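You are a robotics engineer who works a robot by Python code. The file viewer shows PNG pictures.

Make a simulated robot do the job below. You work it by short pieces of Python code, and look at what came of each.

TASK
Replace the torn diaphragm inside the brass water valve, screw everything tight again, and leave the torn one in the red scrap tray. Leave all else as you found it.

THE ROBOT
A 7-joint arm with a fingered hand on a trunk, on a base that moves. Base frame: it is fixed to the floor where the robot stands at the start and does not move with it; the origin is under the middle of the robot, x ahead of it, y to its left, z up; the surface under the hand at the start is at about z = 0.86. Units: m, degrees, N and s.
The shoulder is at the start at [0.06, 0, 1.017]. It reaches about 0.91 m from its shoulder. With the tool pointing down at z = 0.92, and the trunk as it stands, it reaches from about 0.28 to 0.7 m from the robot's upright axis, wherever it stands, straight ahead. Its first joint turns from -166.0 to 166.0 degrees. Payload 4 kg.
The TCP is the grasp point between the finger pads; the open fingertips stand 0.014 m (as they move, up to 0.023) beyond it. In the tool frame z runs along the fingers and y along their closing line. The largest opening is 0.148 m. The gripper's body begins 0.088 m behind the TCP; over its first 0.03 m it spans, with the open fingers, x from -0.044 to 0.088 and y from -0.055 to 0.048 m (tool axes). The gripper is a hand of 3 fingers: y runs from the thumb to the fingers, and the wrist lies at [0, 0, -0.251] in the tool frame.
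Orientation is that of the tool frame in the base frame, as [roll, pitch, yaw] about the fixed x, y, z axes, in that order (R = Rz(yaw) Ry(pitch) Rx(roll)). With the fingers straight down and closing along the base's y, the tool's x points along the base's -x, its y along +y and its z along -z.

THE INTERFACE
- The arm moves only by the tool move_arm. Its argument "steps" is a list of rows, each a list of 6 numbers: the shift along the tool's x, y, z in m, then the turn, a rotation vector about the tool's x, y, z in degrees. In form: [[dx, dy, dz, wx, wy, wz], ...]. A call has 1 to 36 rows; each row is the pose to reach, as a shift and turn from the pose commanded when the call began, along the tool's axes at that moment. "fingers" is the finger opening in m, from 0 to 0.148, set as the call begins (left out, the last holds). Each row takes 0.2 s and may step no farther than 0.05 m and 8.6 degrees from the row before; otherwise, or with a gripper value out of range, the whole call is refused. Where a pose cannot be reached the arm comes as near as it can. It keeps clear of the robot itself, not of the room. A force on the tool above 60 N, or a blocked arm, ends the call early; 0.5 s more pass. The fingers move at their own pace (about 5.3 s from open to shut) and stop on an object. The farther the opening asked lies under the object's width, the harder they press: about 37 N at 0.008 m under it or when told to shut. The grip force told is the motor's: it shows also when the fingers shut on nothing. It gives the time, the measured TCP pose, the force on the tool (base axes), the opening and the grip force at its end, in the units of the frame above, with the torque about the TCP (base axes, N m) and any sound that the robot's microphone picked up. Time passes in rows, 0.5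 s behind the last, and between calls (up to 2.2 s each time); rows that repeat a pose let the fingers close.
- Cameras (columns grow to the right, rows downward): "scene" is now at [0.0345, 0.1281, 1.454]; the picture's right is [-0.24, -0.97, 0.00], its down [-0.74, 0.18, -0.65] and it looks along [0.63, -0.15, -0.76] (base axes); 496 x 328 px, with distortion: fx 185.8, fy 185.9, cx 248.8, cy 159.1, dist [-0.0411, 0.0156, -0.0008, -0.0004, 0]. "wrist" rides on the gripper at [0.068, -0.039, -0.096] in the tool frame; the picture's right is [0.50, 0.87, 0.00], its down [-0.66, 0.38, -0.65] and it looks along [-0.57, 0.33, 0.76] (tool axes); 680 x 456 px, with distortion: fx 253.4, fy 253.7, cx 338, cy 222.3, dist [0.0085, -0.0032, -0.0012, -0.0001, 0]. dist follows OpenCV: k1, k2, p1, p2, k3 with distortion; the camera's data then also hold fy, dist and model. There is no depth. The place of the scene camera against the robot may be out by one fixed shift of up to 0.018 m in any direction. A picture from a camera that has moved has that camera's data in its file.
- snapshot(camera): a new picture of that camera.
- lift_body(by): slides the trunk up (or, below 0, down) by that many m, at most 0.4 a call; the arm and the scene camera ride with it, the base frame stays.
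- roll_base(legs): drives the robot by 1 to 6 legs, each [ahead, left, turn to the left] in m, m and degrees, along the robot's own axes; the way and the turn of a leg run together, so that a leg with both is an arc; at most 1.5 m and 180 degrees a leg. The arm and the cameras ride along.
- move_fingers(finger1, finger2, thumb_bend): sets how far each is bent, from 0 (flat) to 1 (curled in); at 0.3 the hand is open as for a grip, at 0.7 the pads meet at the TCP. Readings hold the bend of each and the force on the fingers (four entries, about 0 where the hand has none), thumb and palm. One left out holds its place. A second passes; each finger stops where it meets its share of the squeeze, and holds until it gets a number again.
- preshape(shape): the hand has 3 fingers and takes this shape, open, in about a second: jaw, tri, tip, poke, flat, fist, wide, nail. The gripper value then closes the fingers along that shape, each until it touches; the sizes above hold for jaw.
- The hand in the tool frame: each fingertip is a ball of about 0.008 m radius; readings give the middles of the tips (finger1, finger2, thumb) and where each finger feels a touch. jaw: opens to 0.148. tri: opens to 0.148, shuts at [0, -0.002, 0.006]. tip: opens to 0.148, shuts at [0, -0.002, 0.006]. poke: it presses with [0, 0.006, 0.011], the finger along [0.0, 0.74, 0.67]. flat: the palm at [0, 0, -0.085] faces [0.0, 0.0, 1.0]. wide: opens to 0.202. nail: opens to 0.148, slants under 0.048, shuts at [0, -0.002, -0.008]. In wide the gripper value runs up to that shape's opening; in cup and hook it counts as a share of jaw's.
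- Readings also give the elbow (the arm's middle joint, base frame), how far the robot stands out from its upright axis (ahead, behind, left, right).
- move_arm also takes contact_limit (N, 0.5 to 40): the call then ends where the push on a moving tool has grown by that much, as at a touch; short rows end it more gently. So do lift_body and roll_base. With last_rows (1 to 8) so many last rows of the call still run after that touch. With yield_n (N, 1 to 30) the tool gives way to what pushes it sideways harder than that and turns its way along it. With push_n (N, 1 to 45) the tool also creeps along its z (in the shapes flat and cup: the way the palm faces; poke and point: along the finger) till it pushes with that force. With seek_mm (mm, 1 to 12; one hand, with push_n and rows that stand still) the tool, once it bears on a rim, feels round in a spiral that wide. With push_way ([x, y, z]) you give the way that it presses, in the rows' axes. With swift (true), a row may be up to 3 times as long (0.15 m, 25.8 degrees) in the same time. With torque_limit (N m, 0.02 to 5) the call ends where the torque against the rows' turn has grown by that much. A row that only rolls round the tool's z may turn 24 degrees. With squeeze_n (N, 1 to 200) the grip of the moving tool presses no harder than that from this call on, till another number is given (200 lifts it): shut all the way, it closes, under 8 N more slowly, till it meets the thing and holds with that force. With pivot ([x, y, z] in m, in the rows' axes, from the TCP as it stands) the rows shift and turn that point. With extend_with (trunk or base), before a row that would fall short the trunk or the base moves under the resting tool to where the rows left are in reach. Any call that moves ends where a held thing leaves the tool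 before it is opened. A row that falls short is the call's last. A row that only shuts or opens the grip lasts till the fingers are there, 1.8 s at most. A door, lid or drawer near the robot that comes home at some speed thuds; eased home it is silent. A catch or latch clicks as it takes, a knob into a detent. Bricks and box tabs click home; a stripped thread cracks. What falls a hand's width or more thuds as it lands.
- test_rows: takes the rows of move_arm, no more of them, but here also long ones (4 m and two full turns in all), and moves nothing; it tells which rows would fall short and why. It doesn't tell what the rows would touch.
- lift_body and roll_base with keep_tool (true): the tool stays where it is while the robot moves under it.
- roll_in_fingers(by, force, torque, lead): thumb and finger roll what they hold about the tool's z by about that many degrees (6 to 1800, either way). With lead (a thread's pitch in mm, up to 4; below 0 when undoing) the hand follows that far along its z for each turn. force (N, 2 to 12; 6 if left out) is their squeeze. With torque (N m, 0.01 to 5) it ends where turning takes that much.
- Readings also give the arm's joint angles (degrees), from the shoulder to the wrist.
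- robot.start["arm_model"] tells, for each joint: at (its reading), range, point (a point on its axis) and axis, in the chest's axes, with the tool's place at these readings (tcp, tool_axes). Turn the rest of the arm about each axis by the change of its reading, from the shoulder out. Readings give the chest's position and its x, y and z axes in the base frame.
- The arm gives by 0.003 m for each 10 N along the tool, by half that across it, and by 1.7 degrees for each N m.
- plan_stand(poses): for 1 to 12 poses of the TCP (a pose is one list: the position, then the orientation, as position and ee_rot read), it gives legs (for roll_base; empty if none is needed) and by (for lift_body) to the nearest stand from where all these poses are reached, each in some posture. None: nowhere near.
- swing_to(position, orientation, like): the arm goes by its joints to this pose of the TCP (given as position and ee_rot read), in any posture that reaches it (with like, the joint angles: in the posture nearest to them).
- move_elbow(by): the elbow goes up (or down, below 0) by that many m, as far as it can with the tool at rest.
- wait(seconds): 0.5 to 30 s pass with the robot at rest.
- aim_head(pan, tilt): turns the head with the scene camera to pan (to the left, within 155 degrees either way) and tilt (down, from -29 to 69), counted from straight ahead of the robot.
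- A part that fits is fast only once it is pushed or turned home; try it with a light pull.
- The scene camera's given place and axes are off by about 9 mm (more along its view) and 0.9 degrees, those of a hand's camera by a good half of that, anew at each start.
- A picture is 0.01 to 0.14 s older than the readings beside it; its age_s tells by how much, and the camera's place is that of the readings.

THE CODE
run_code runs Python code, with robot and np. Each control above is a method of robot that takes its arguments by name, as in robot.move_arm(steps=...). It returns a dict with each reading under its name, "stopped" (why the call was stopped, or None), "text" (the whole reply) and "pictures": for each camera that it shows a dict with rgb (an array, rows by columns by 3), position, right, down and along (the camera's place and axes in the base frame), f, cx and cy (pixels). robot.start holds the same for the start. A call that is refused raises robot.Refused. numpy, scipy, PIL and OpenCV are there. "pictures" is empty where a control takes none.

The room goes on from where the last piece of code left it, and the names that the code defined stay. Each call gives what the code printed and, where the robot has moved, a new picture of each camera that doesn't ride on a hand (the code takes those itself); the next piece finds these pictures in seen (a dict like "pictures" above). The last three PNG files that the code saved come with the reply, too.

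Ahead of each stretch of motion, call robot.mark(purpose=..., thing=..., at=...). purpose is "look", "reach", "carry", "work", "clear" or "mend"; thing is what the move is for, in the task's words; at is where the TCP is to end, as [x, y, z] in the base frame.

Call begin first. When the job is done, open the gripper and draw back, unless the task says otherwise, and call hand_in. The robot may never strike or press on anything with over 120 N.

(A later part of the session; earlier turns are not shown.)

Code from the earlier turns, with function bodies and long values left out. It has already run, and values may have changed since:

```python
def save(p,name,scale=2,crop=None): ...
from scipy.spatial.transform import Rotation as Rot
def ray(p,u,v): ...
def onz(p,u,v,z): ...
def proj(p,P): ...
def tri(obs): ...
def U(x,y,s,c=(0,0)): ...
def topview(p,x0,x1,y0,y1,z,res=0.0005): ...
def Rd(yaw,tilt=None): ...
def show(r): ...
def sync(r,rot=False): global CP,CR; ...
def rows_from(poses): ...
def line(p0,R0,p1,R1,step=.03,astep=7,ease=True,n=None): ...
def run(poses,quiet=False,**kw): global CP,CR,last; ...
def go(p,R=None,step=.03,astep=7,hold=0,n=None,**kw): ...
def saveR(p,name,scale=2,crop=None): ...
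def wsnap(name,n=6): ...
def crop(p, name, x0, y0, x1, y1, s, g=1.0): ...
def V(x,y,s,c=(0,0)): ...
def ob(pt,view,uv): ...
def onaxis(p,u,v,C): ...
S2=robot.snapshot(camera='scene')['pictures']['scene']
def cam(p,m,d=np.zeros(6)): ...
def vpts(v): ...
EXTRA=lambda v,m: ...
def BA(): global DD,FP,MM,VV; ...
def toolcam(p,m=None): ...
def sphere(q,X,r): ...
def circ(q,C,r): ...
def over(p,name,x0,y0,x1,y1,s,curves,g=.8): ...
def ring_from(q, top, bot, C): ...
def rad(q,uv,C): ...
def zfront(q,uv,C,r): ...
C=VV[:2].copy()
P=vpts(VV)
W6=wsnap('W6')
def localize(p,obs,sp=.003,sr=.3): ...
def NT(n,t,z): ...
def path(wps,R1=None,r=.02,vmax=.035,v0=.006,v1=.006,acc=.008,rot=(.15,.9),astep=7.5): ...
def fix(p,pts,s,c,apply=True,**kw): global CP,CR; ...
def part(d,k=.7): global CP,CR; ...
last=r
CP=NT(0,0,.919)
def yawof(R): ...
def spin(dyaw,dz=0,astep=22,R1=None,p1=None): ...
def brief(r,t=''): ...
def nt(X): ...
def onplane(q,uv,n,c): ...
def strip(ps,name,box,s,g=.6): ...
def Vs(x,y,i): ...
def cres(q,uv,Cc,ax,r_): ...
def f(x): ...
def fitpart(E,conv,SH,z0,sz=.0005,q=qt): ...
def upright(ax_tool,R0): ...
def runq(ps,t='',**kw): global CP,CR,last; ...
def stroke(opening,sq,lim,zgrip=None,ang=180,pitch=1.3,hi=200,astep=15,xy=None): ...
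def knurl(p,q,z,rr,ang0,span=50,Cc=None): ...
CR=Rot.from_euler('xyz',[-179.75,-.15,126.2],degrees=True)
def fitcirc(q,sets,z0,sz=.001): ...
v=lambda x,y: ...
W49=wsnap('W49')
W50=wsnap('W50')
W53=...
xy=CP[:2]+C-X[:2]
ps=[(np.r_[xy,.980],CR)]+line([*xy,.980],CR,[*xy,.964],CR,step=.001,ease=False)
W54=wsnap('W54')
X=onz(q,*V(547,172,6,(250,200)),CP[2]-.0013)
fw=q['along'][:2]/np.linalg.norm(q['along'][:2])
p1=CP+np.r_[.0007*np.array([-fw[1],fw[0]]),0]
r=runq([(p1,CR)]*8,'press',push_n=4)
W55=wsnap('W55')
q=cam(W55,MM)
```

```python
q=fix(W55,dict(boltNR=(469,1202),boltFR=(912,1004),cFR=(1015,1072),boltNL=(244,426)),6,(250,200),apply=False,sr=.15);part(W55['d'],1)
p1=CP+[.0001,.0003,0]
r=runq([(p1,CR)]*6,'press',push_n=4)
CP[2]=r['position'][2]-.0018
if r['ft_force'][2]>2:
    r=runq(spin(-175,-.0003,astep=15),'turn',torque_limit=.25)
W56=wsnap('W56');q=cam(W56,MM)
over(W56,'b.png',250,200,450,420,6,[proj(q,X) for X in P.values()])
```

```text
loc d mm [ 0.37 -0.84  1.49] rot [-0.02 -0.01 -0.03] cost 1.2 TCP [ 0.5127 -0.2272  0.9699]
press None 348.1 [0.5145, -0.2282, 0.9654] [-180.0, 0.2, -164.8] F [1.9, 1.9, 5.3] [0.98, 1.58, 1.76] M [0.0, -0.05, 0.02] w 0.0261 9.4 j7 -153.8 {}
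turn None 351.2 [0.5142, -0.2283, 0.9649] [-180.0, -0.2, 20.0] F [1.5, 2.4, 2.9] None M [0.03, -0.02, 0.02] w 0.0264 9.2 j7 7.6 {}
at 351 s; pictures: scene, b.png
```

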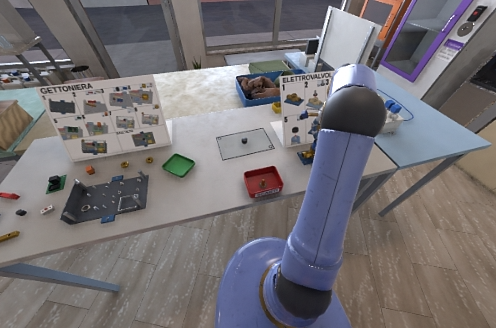

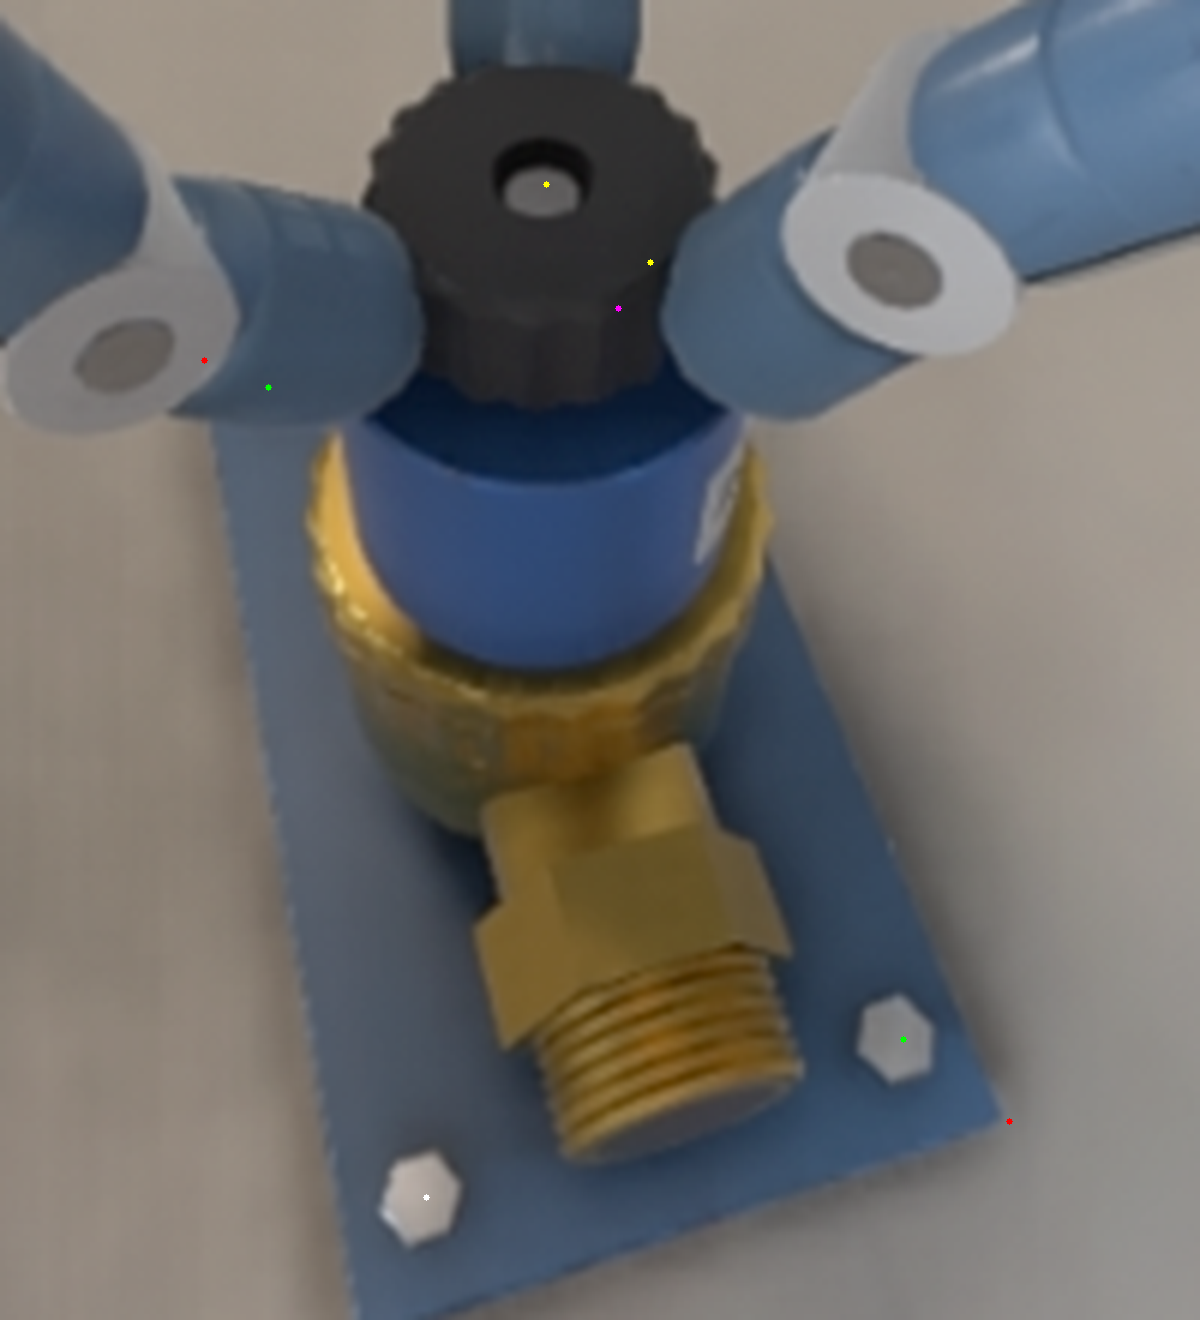

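```python
q=fix(W56,dict(boltFL=(421,1196),boltNL=(896,1037),cNL=(1004,1119),stud=(542,196)),6,(250,200),apply=False,sr=.2)
xyN=CP[:2]+[.0003,.0006]
for i,z in enumerate([.9650,.9645,.9640]):
    r=stroke(.04,10,.15,zgrip=z,xy=xyN,pitch=1.2)
    if r['stopped']: break
if r['stopped']: CR=Rot.from_euler('z',r['ee_rot'][2]-yawof(CR),degrees=True)*CR
W57=wsnap('W57');q=cam(W57,MM)
over(W57,'b.png',250,200,450,420,6,[proj(q,X) for X in P.values()])
```

```text
loc d mm [-0.24  0.31  1.44] rot [0.1  0.13 0.05] cost 7.7 TCP [ 0.5126 -0.2266  0.9647]
back None 355.3 [0.5136, -0.2265, 0.967] [179.6, 0.0, -159.8] F [-0.2, -0.8, -0.2] None M [0.04, -0.03, 0.01] w 0.0408 0.1 j7 -159.1 {}
grip None 356.6 [0.5135, -0.2262, 0.9665] [179.7, 0.1, -160.1] F [0.2, 1.3, 0.8] [0.19, 0.25, -0.13] M [0.04, 0.01, 0.05] w 0.0258 7.2 j7 -158.9 {}
turn None 359.7 [0.5148, -0.2267, 0.9648] [179.9, -0.2, 19.4] F [2.8, -0.2, -0.3] None M [0.0, -0.01, 0.04] w 0.0268 10.0 j7 7.9 {}
back None 363.3 [0.5122, -0.2255, 0.9642] [-179.8, 0.0, -159.8] F [0.1, -0.2, -0.7] None M [0.0, 0.03, -0.01] w 0.0407 0.0 j7 -159.3 {}
grip None 364.8 [0.5127, -0.2253, 0.9645] [-179.9, 0.2, -160.2] F [0.3, -0.3, -1.0] [0.26, 0.1, 0.17] M [-0.01, -0.04, 0.01] w 0.0256 7.0 j7 -159.1 {}
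turn None 367.8 [0.514, -0.2261, 0.9646] [180.0, 0.0, 19.7] F [2.2, 1.1, -0.1] None M [0.03, -0.04, 0.02] w 0.0248 10.6 j7 7.8 {}
back None 371.5 [0.5142, -0.2268, 0.9641] [179.9, -0.2, -159.8] F [0.1, 0.1, 0.5] None M [0.0, -0.01, 0.0] w 0.0416 0.0 j7 -158.9 {}
grip None 372.8 [0.5147, -0.2268, 0.9638] [179.9, -0.2, -160.1] F [-0.1, 1.3, 0.7] [-0.03, 0.31, 0.2] M [0.0, -0.01, 0.02] w 0.026 6.9 j7 -158.7 {}
turn None 375.9 [0.5156, -0.2254, 0.9648] [-180.0, 0.0, 19.7] F [1.0, 1.6, 0.1] None M [0.02, 0.02, -0.01] w 0.0261 8.1 j7 7.5 {}
at 376 s; pictures: scene, b.png
```

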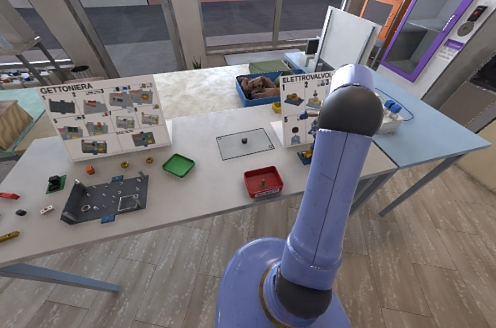

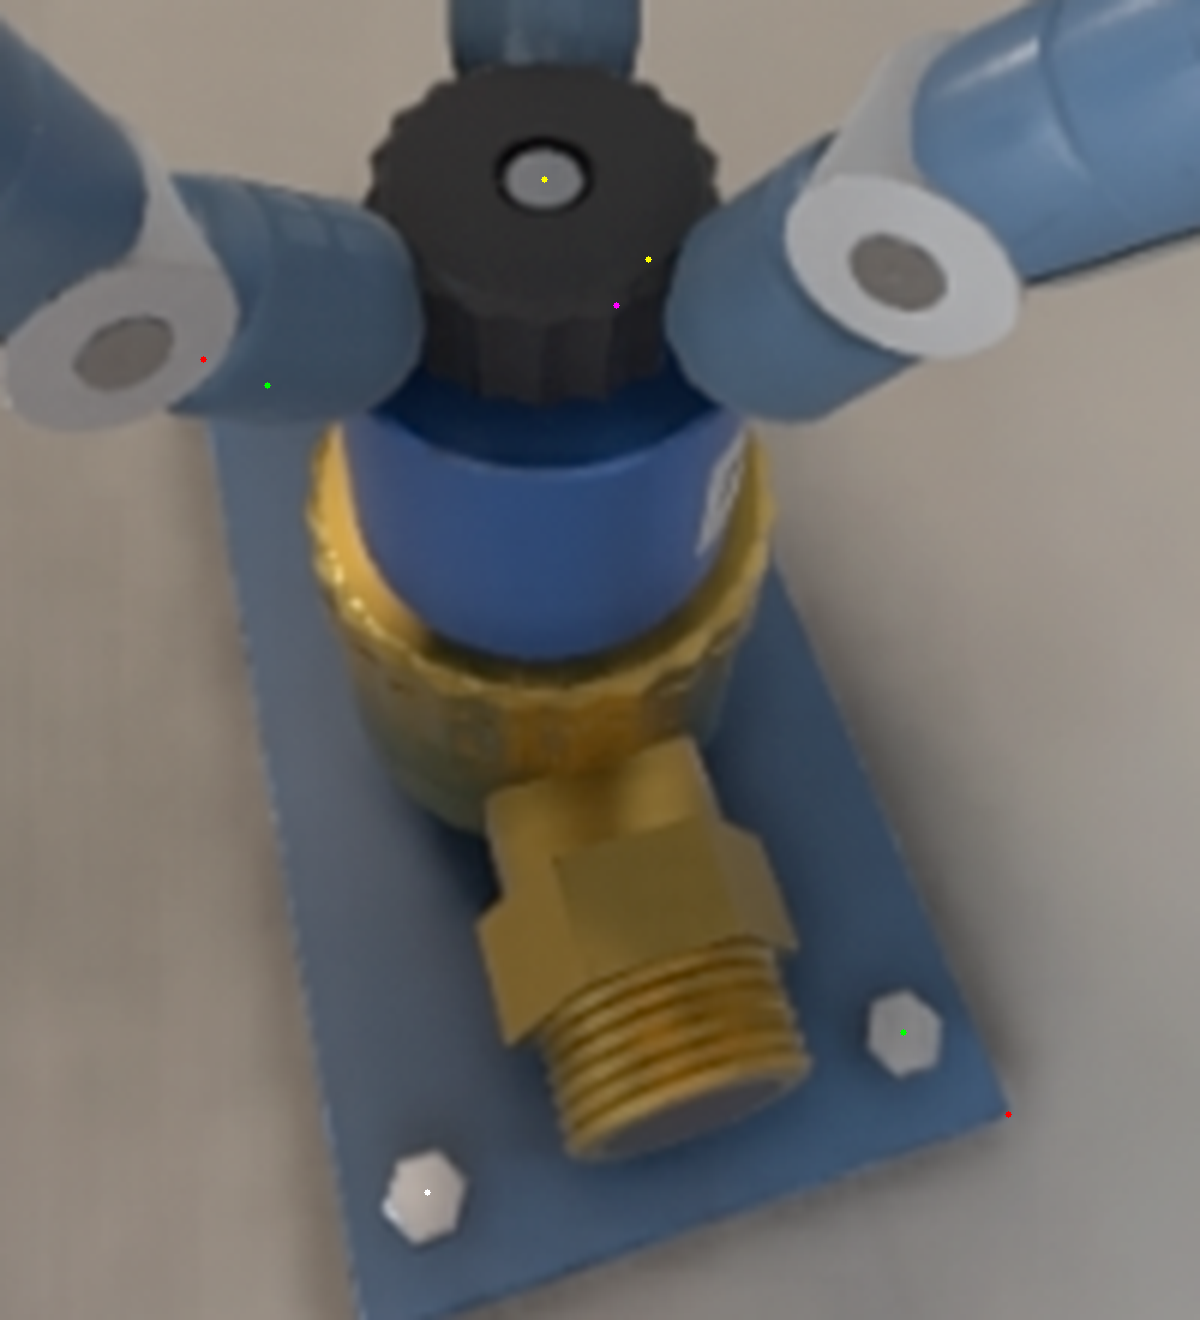

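```python
for i,z in enumerate([.9636,.9632,.9630]):
    r=stroke(.04,12,.15,zgrip=z,xy=xyN,pitch=1.2,astep=10)
    if r['stopped']: break
if r['stopped']: CR=Rot.from_euler('z',r['ee_rot'][2]-yawof(CR),degrees=True)*CR
W58=wsnap('W58');q=cam(W58,MM)
over(W58,'b.png',240,200,460,420,6,[proj(q,X) for X in P.values()])
```

```text
back None 379.5 [0.5135, -0.2258, 0.9645] [179.9, -0.1, -159.7] F [0.3, -0.1, 0.1] None M [0.0, 0.05, -0.01] w 0.0402 0.0 j7 -158.6 {}
grip None 380.7 [0.5136, -0.2256, 0.9642] [180.0, -0.2, -160.1] F [-0.6, 0.9, 0.2] [0.15, 0.2, 0.17] M [0.01, 0.03, 0.06] w 0.0264 8.3 j7 -158.4 {}
turn None 385.0 [0.5156, -0.2266, 0.9637] [179.9, 0.0, 19.8] F [1.3, 1.8, 0.7] None M [0.01, 0.03, 0.0] w 0.0276 10.7 j7 7.7 {}
back None 388.7 [0.5135, -0.2252, 0.9642] [179.8, -0.2, -160.0] F [1.1, 0.6, 0.5] None M [-0.01, -0.02, -0.03] w 0.0419 0.1 j7 -158.8 {}
grip None 390.0 [0.5137, -0.2254, 0.964] [179.9, -0.2, -160.3] F [0.4, 0.1, -0.5] [0.26, 0.14, 0.08] M [0.04, 0.0, 0.01] w 0.0264 8.7 j7 -158.6 {}
turn None 394.2 [0.5138, -0.2267, 0.9626] [179.8, -0.1, 19.8] F [2.8, -1.3, 1.0] None M [-0.04, 0.04, 0.1] w 0.0257 11.6 j7 7.2 {}
back None 397.9 [0.5134, -0.2269, 0.9635] [179.8, -0.2, -160.2] F [-0.1, 0.3, 1.1] None M [0.0, 0.0, 0.03] w 0.0408 0.0 j7 -158.4 {}
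grip None 399.3 [0.5137, -0.2268, 0.9633] [179.8, -0.1, -160.2] F [1.7, 0.1, 0.4] [0.41, 0.11, 0.45] M [-0.01, -0.03, 0.02] w 0.0253 8.5 j7 -158.2 {}
turn stopped in row 8: the torque grew by the amount asked; the commanded pose is now the measured one 401.5 [0.5141, -0.2262, 0.9635] [179.8, 0.1, 135.1] F [-0.6, 0.6, 1.4] None M [0.02, 0.0, 0.18] w 0.0251 12.0 j7 -99.0 {}
at 401 s; pictures: scene, b.png
```

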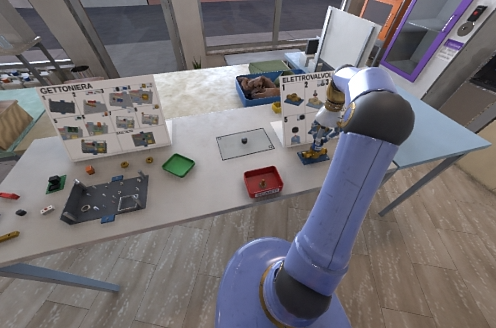

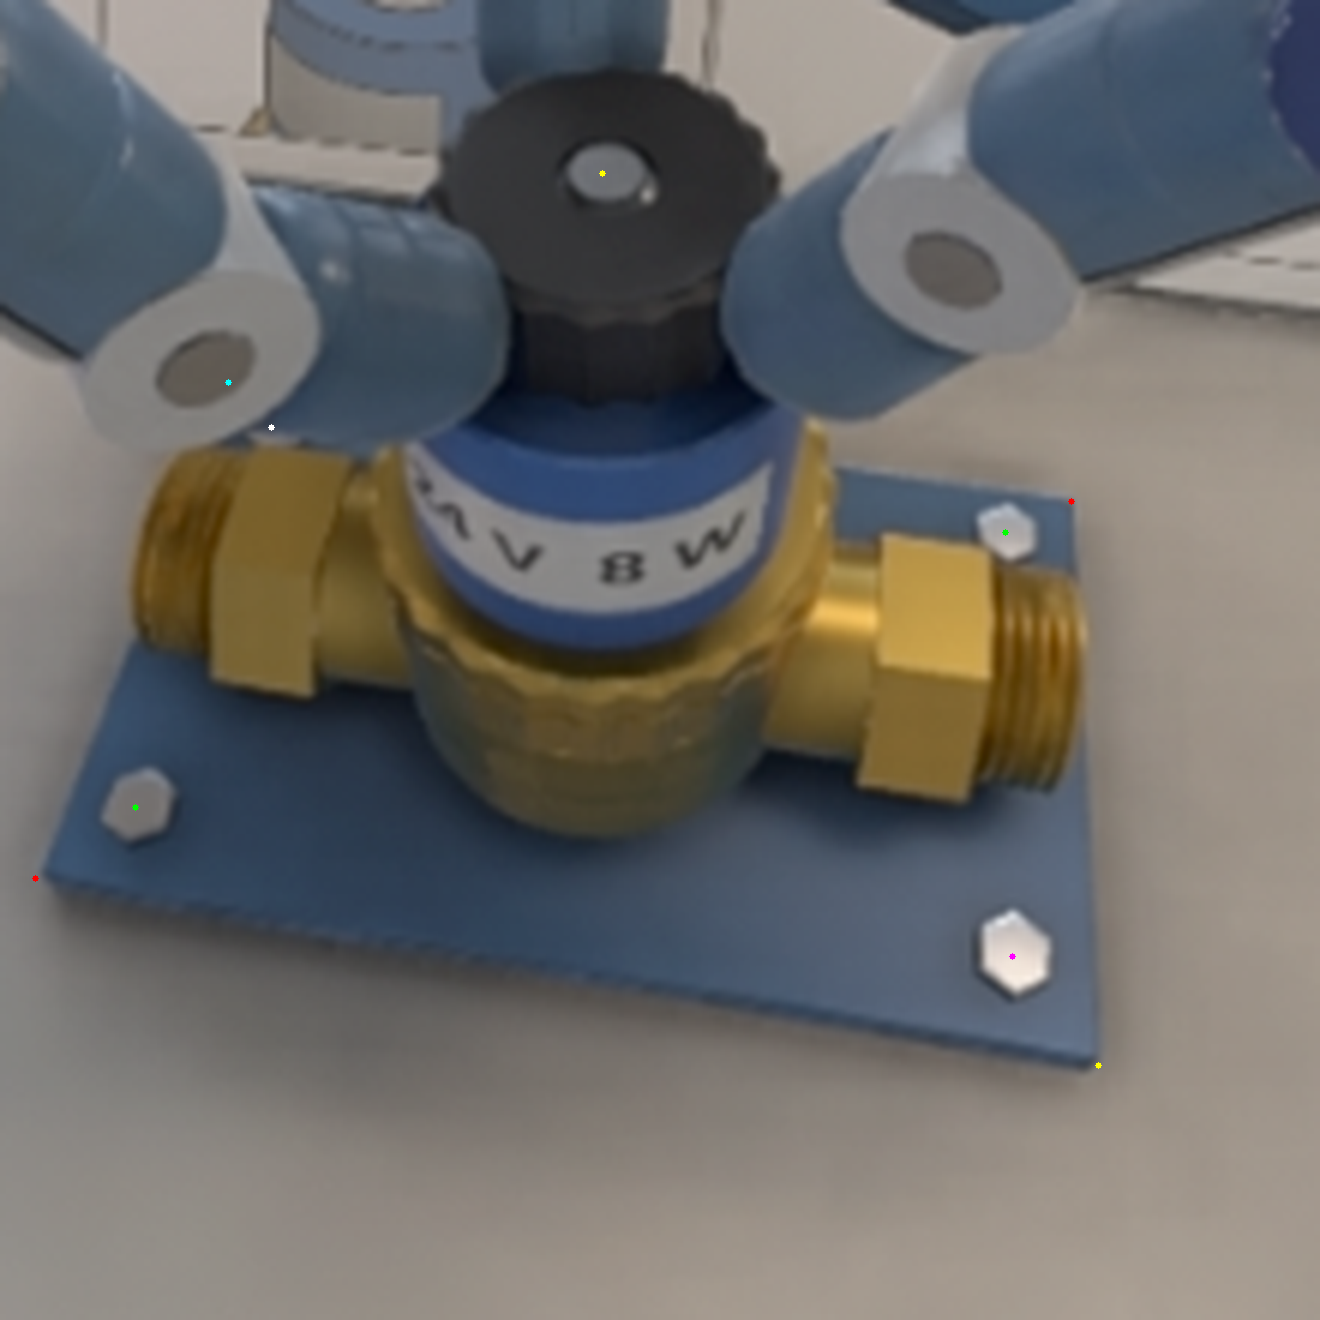

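```python
q58=fix(W58,dict(boltNL=(139,804),boltNR=(1015,952),boltFR=(1007,531),cNL=(41,871),cNR=(1099,1061),cFR=(1074,499),stud=(607,172)),6,(240,200),apply=False);part(W58['d'],1)
r=runq(spin(-30,0,astep=3),'tighten',torque_limit=.17,squeeze_n=15)
if r['stopped']: CR=Rot.from_euler('z',r['ee_rot'][2]-yawof(CR),degrees=True)*CR
W59=wsnap('W59');q=cam(W59,MM);print(r['fingertips'],r['finger forces'])
over(W59,'b.png',240,200,460,420,6,[proj(q,X) for X in P.values()])
```

```text
loc d mm [-0.26  0.51  0.29] rot [ 0.04  0.09 -0.1 ] cost 5.5 TCP [ 0.5129 -0.2258  0.9627]
tighten None 405.2 [0.5139, -0.2251, 0.9637] [179.6, 0.1, 105.6] F [1.9, -0.9, 0.4] None M [-0.01, 0.0, 0.34] w 0.0251 15.4 j7 -71.9 {}
[[0.0175, 0.0082, 0.005], [-0.0158, 0.0103, 0.0061], [0.0, -0.019, 0.0049]] [15.8, 15.4, 0.0, 0.0, 14.1, 0.0]
at 405 s; pictures: scene, b.png
```

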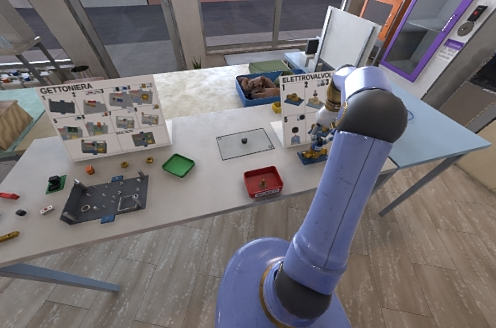

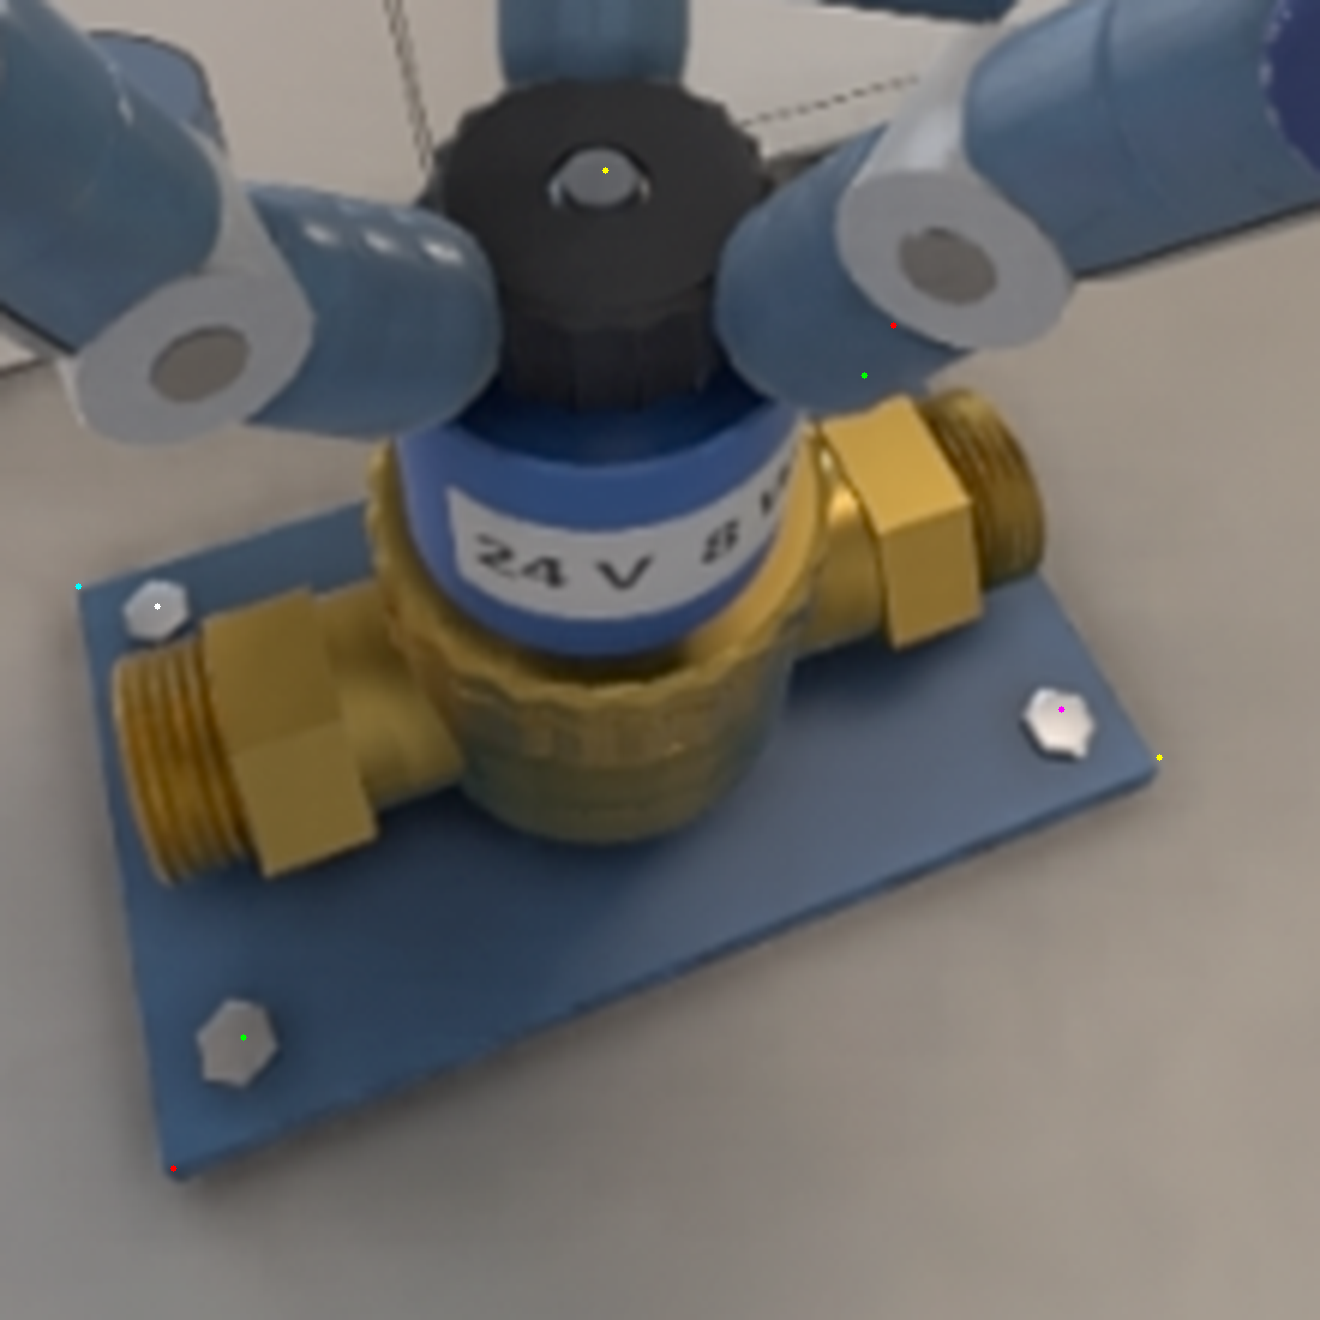

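```python
q59=fix(W59,dict(boltNL=(237,1041),boltNR=(1059,720),boltFL=(157,609),cNL=(169,1172),cNR=(1159,771),cFL=(76,588),stud=(600,177)),6,(240,200),apply=False,sr=.6)
q6=fix(W6,dict(boltNL=(177,879),boltNR=(915,895),boltFR=(861,555),cNL=(99,953),cNR=(992,971),stud=(553,300)),5,(230,170),apply=False)
ims=[knurl(p,qq,(.944,.966),.0142,150,45) for p,qq in[(W6,q6),(W58,q58),(W59,q59)]]
save(np.clip((np.concatenate(ims,0).astype(float)-10)*6,0,255),'a.png',1.5)
tv=[topview(qq,C[0]-.018,C[0]+.018,C[1]-.018,C[1]+.018,.9613,.00007) for qq in(q6,q58,q59)]
save(255*(np.concatenate(tv,1)/255.)**.5,'b.png',1)
```

```text
loc d mm [ 0.05 -0.57  0.41] rot [-0.16 -0.11 -0.55] cost 8.7 TCP [ 0.5129 -0.2263  0.9631]
loc d mm [-0.07  0.14 -0.02] rot [-0.06 -0.04 -0.04] cost 2.4 TCP [ 0.5129 -0.226   0.9637]
at 405 s; pictures: a.png, b.png
```

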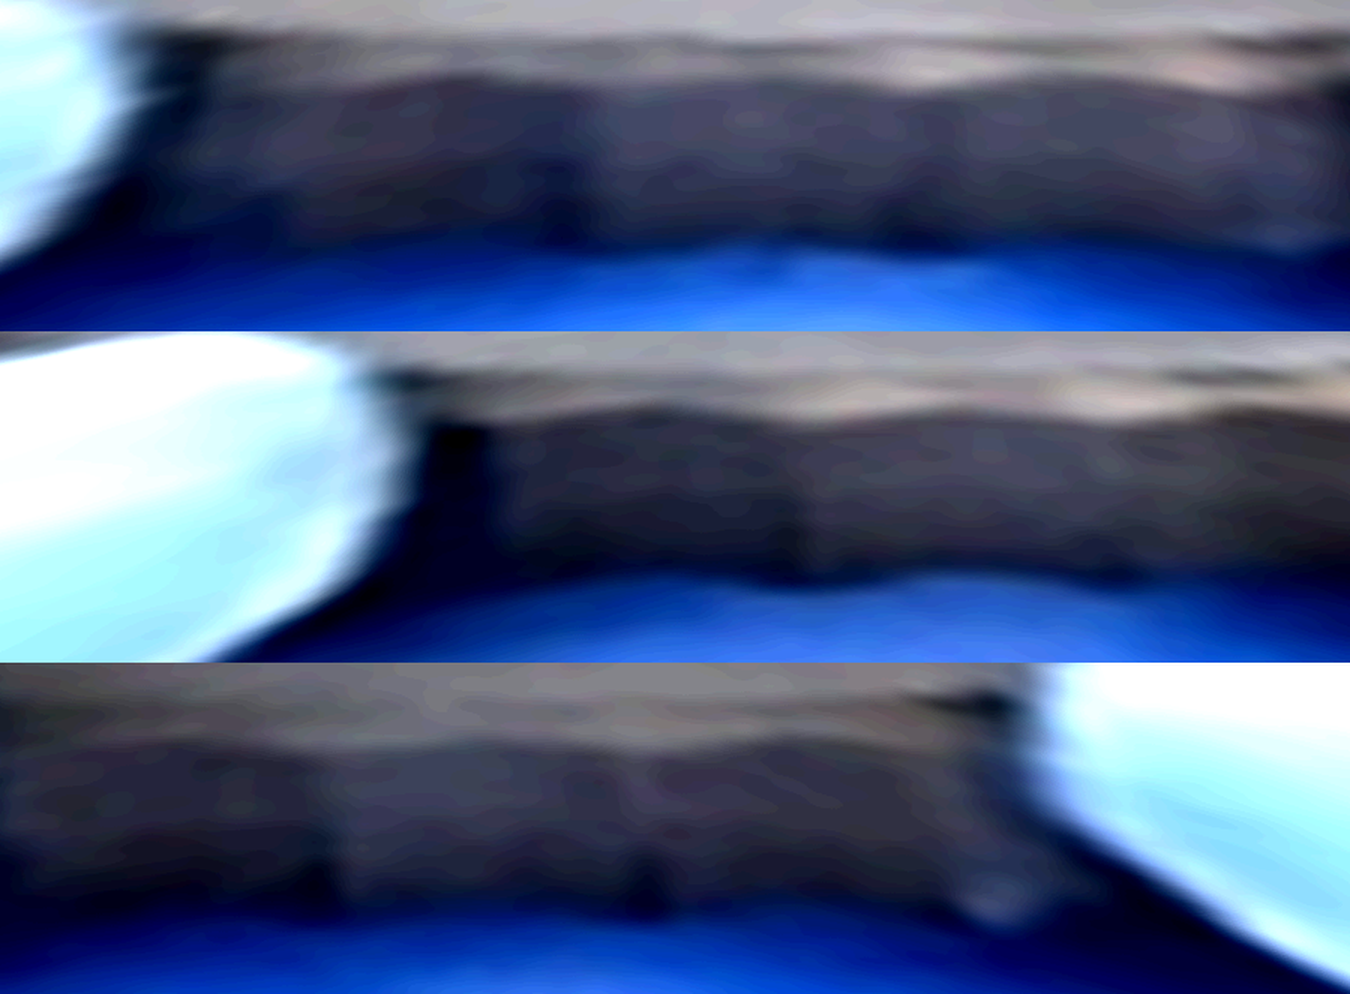

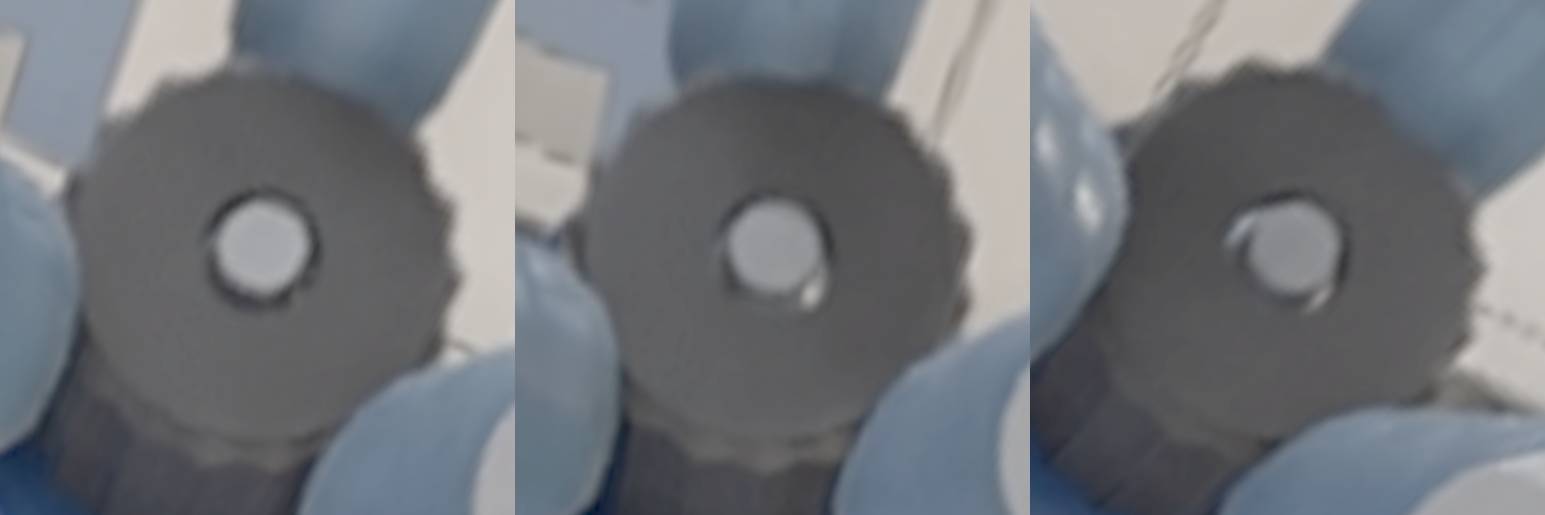

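```python
r=runq(spin(-10,0,astep=2.5),'tighten',torque_limit=.12)
if r['stopped']: CR=Rot.from_euler('z',r['ee_rot'][2]-yawof(CR),degrees=True)*CR
W60=wsnap('W60');q60=cam(W60,MM,W59['d']);print(r['fingertips'],r['finger forces'])
over(W60,'b.png',240,200,460,420,6,[proj(q60,X) for X in P.values()])
ims=[knurl(p,qq,(.944,.966),.0142,135,45) for p,qq in[(W6,q6),(W59,q59),(W60,q60)]]
save(np.clip((np.concatenate(ims,0).astype(float)-10)*6,0,255),'a.png',1.5)
```

```text
tighten None 407.0 [0.514, -0.2252, 0.9637] [179.9, -0.3, 95.7] F [-1.4, 0.1, -0.2] None M [-0.02, -0.01, 0.47] w 0.0252 15.2 j7 -62.8 {}
[[0.0175, 0.0082, 0.005], [-0.0157, 0.0113, 0.0064], [0.0006, -0.0204, 0.0052]] [17.0, 15.3, 0.0, 0.1, 15.8, 0.1]
at 407 s; pictures: scene, b.png, a.png
```

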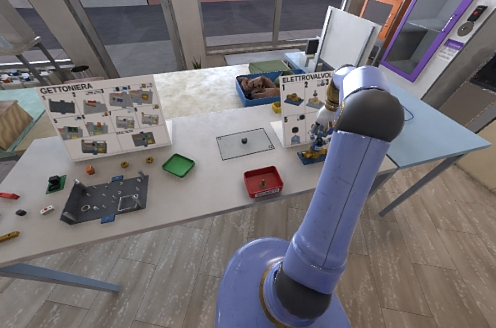

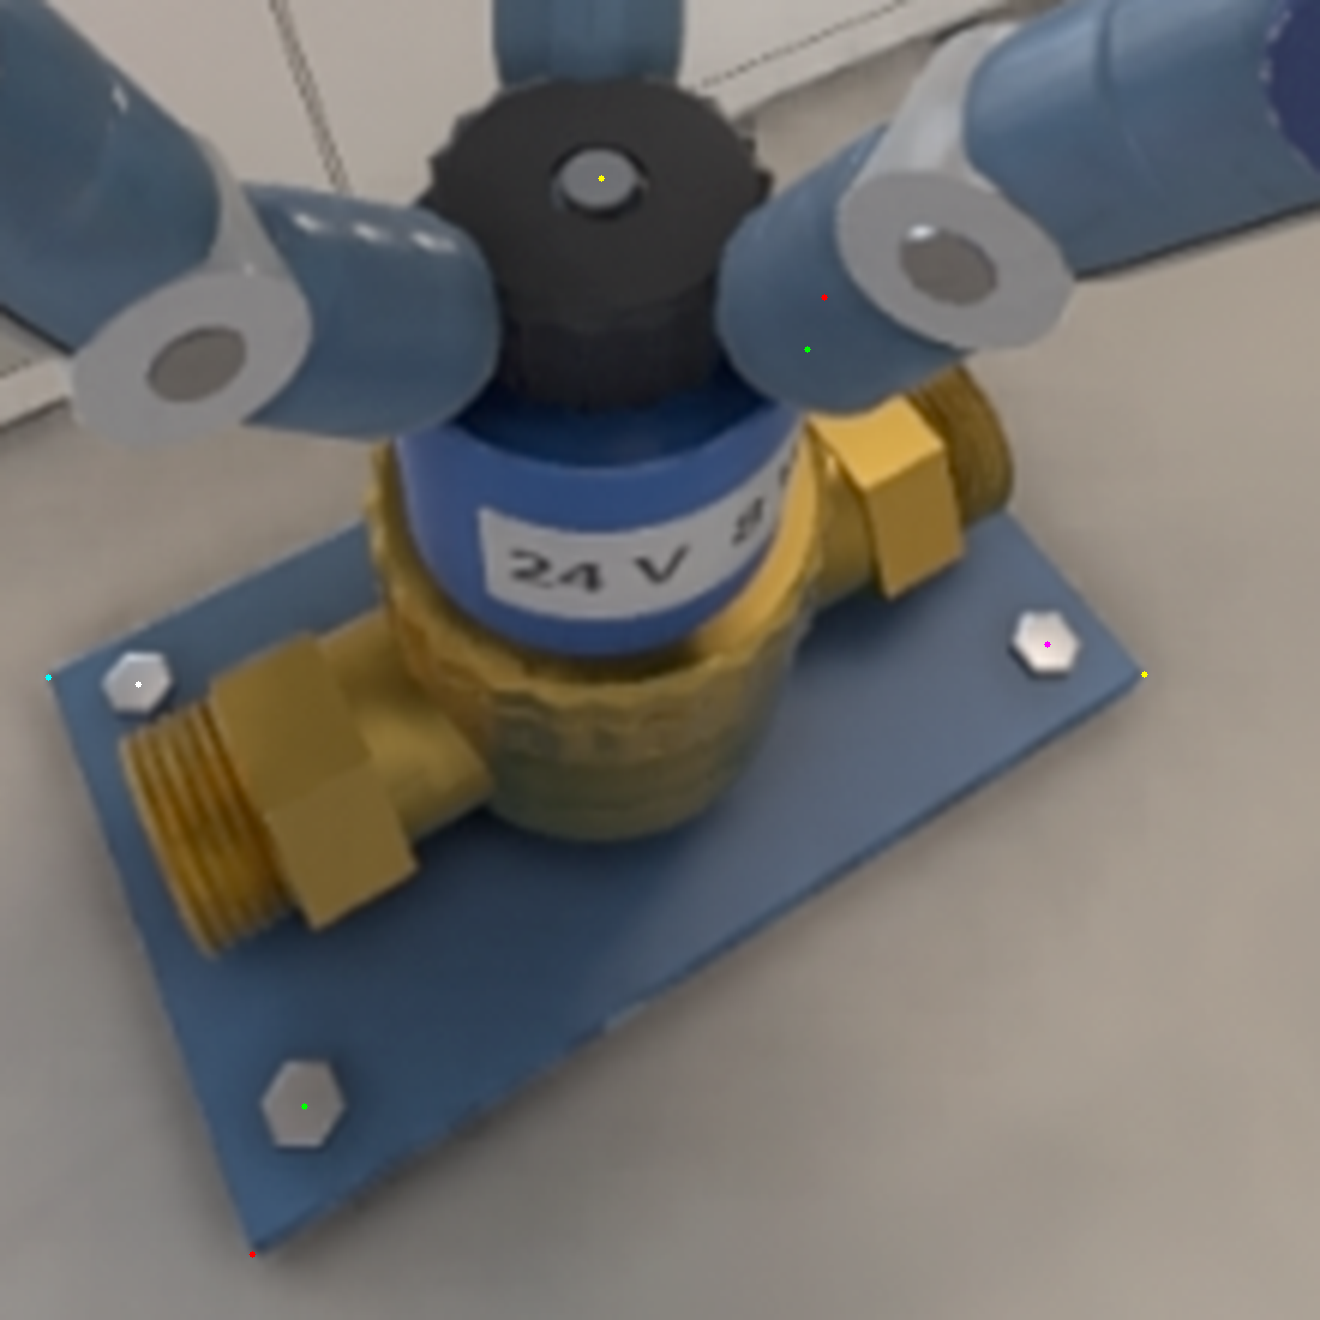

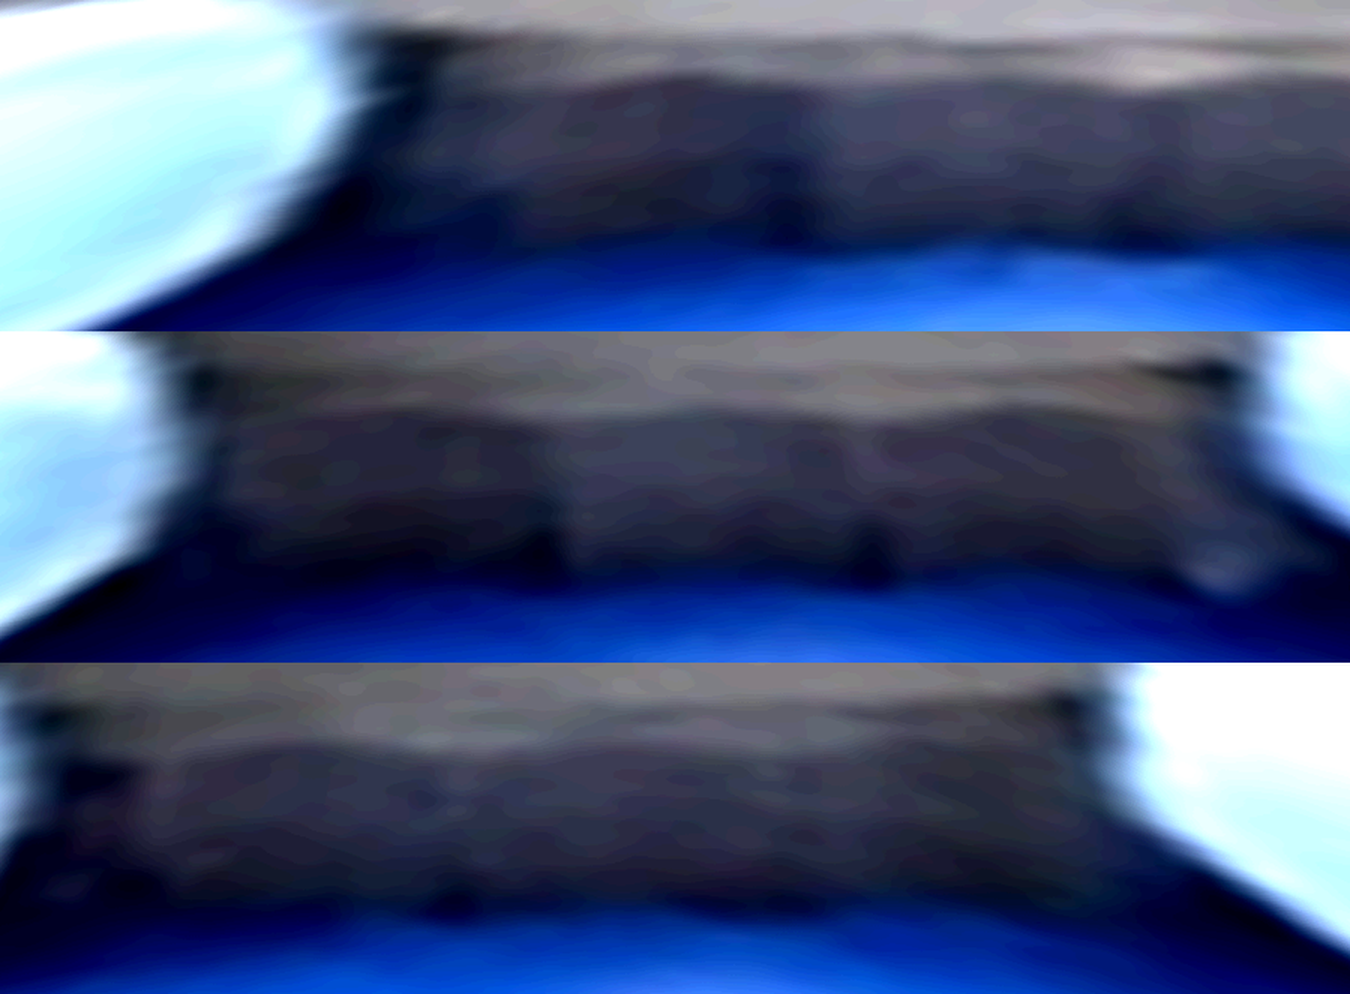

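```python
q50=cam(W50,MM)
ims=[knurl(p,qq,(.906,.922),.0238,145,55) for p,qq in[(W6,q6),(W49,cam(W49,MM,W49['d'])),(W58,q58),(W59,q59),(W60,q60)]]
save(255*(np.concatenate(ims,0)/255.)**.7,'a.png',1.3)
ims=[knurl(p,qq,(.92,.94),.0196,145,55) for p,qq in[(W6,q6),(W58,q58),(W59,q59),(W60,q60)]]
save(255*(np.concatenate(ims,0)/255.)**.7,'b.png',1)
print(last['text'])
```

```text
time_s: 407.0
position: [0.514, -0.2252, 0.9637]
ee_rot: [179.9, -0.3, 95.7]
ft_force: [-1.4, 0.1, -0.2]
moment: [-0.02, -0.01, 0.47]
grip_width: 0.0252
grip_force: 15.2
shape: tip
bend: [0.64, 0.64, 0.63]
finger forces: [17.0, 15.3, 0.0, 0.1, 15.8, 0.1]
fingertips: [[0.0175, 0.0082, 0.005], [-0.0157, 0.0113, 0.0064], [0.0006, -0.0204, 0.0052]]
touch: [[0.0127, 0.0075, 0.0048], [-0.0116, 0.0082, 0.0059], [0.0013, -0.015, 0.0048]]
joint angles: [37.4, 31.1, 5.4, 78.2, -2.7, 70.9, -62.8]
elbow: [0.3444, 0.0393, 1.2847]
joints allow a turn about the tool's z of: [270.0, -120.0]
trunk travel left (down, up): [-0.452, 0.138]
robot x, y, heading: [0.1845, 0.2477, -25.1]
stands out: [0.552, 0.345, 0.322, 0.343]
chest position: [0.1909, 0.2459, 1.0154]
chest axes: [[0.9053, -0.4247, -0.0001], [0.4247, 0.9053, 0.0001], [0.0, -0.0001, 1.0]]
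head pan, tilt: [-13.7, 49.7]
at 407 s; pictures: a.png, b.png
```

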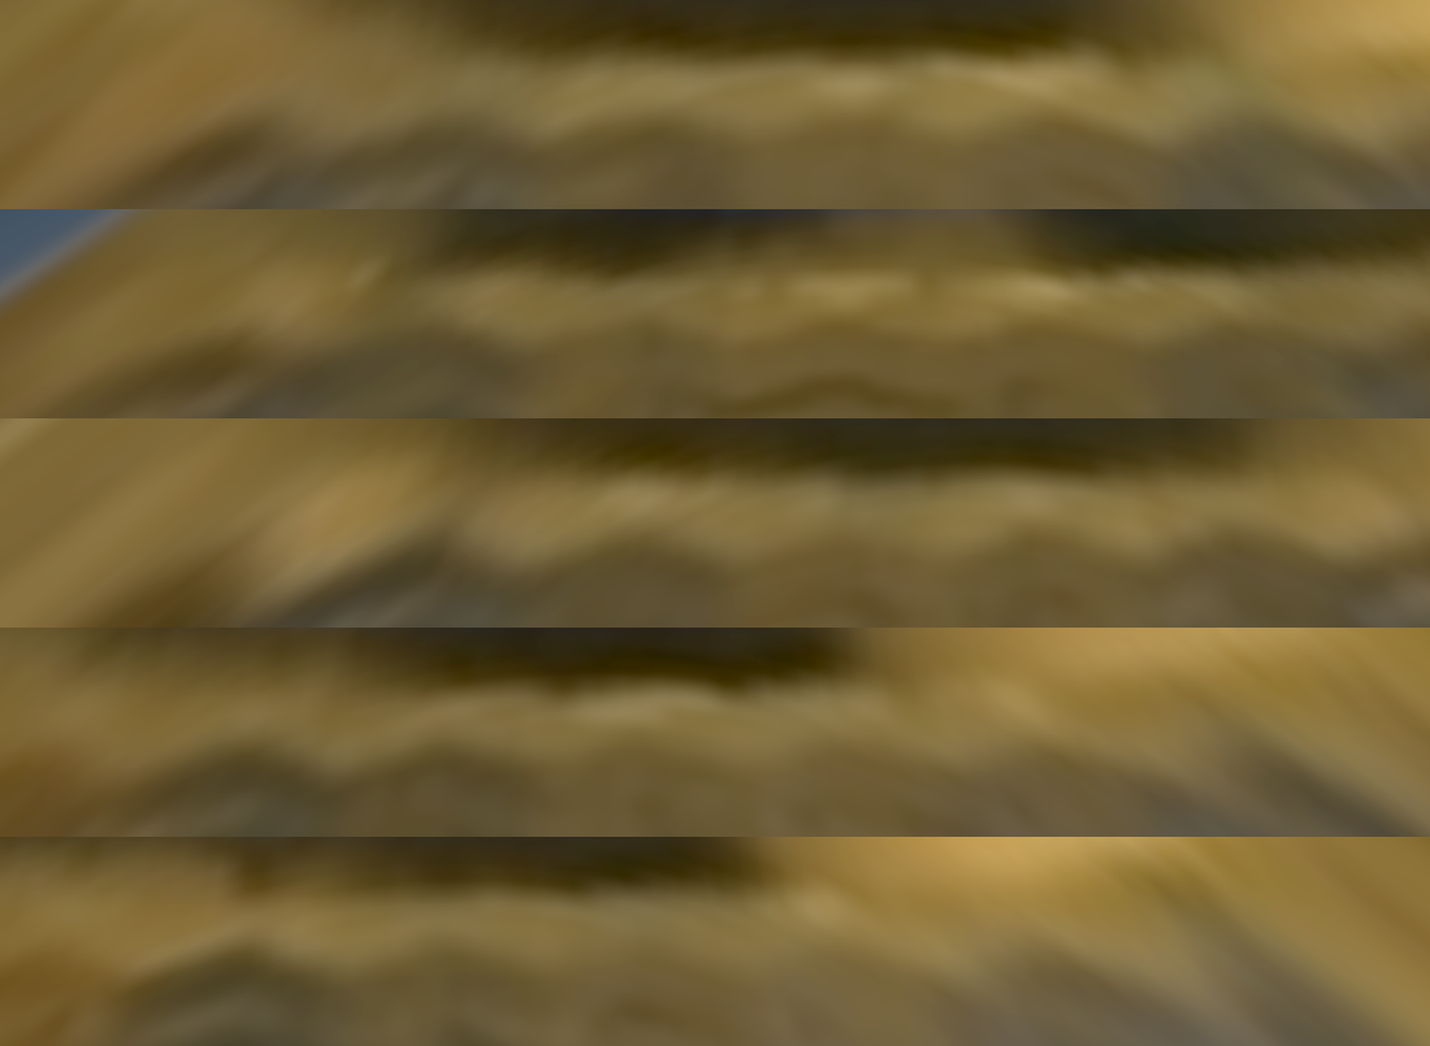

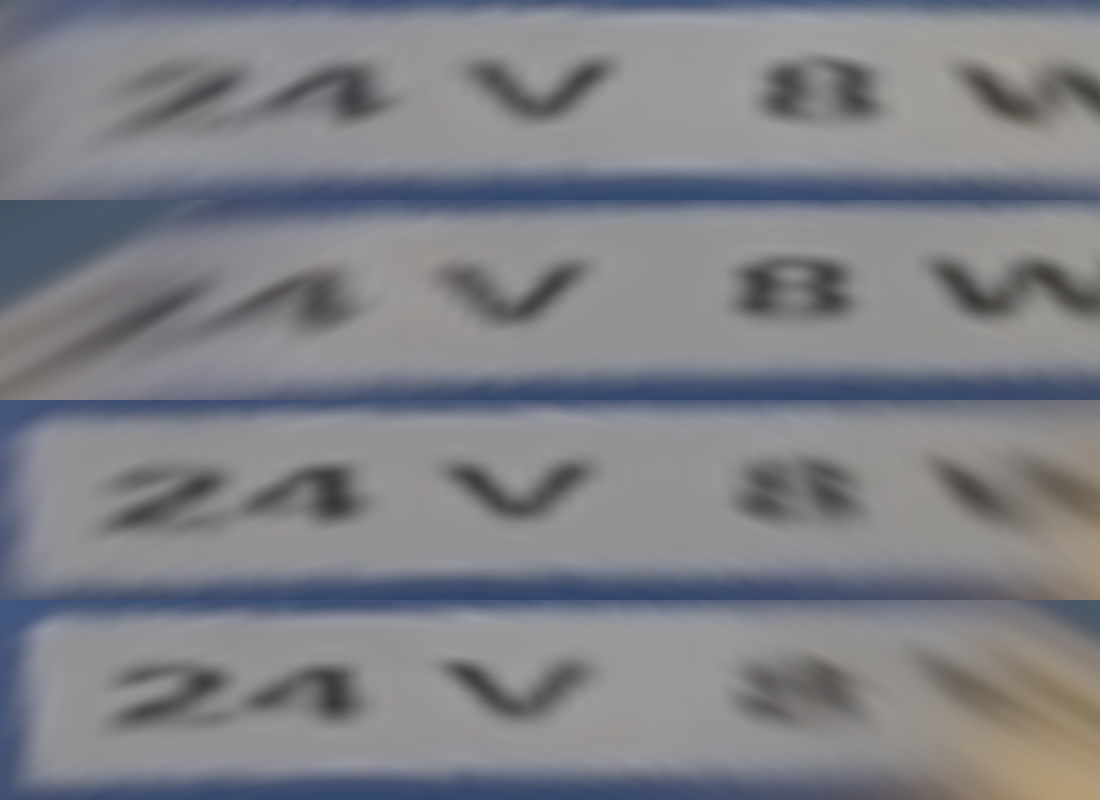

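```python
END=[.42,-.15,1.10]
robot.mark(purpose='clear',thing='brass water valve',at=END)
ps=[(CP.copy(),CR)]*2+path([NT(0,0,1.03),END],Rd(127),r=[.03],rot=(.3,.95))
r=runq(ps,'clear',fingers=.148)
W61=wsnap('W61');saveR(W61,'w.png',2.4)
S9=robot.snapshot(camera='scene')['pictures']['scene']
save(np.concatenate([S2['rgb'][60:260,0:440],S9['rgb'][60:260,0:440]],0),'s.png',3.5)
crop(W61,'c.png',300,215,430,320,10,.8)
```

```text
clear None 411.9 [0.423, -0.1492, 1.1013] [179.7, 0.0, 126.6] F [0.1, 0.9, -0.1] None M [0.02, 0.0, 0.02] w 0.1471 0.1 j7 -100.1 {}
at 412 s; pictures: scene, w.png, s.png, c.png
```

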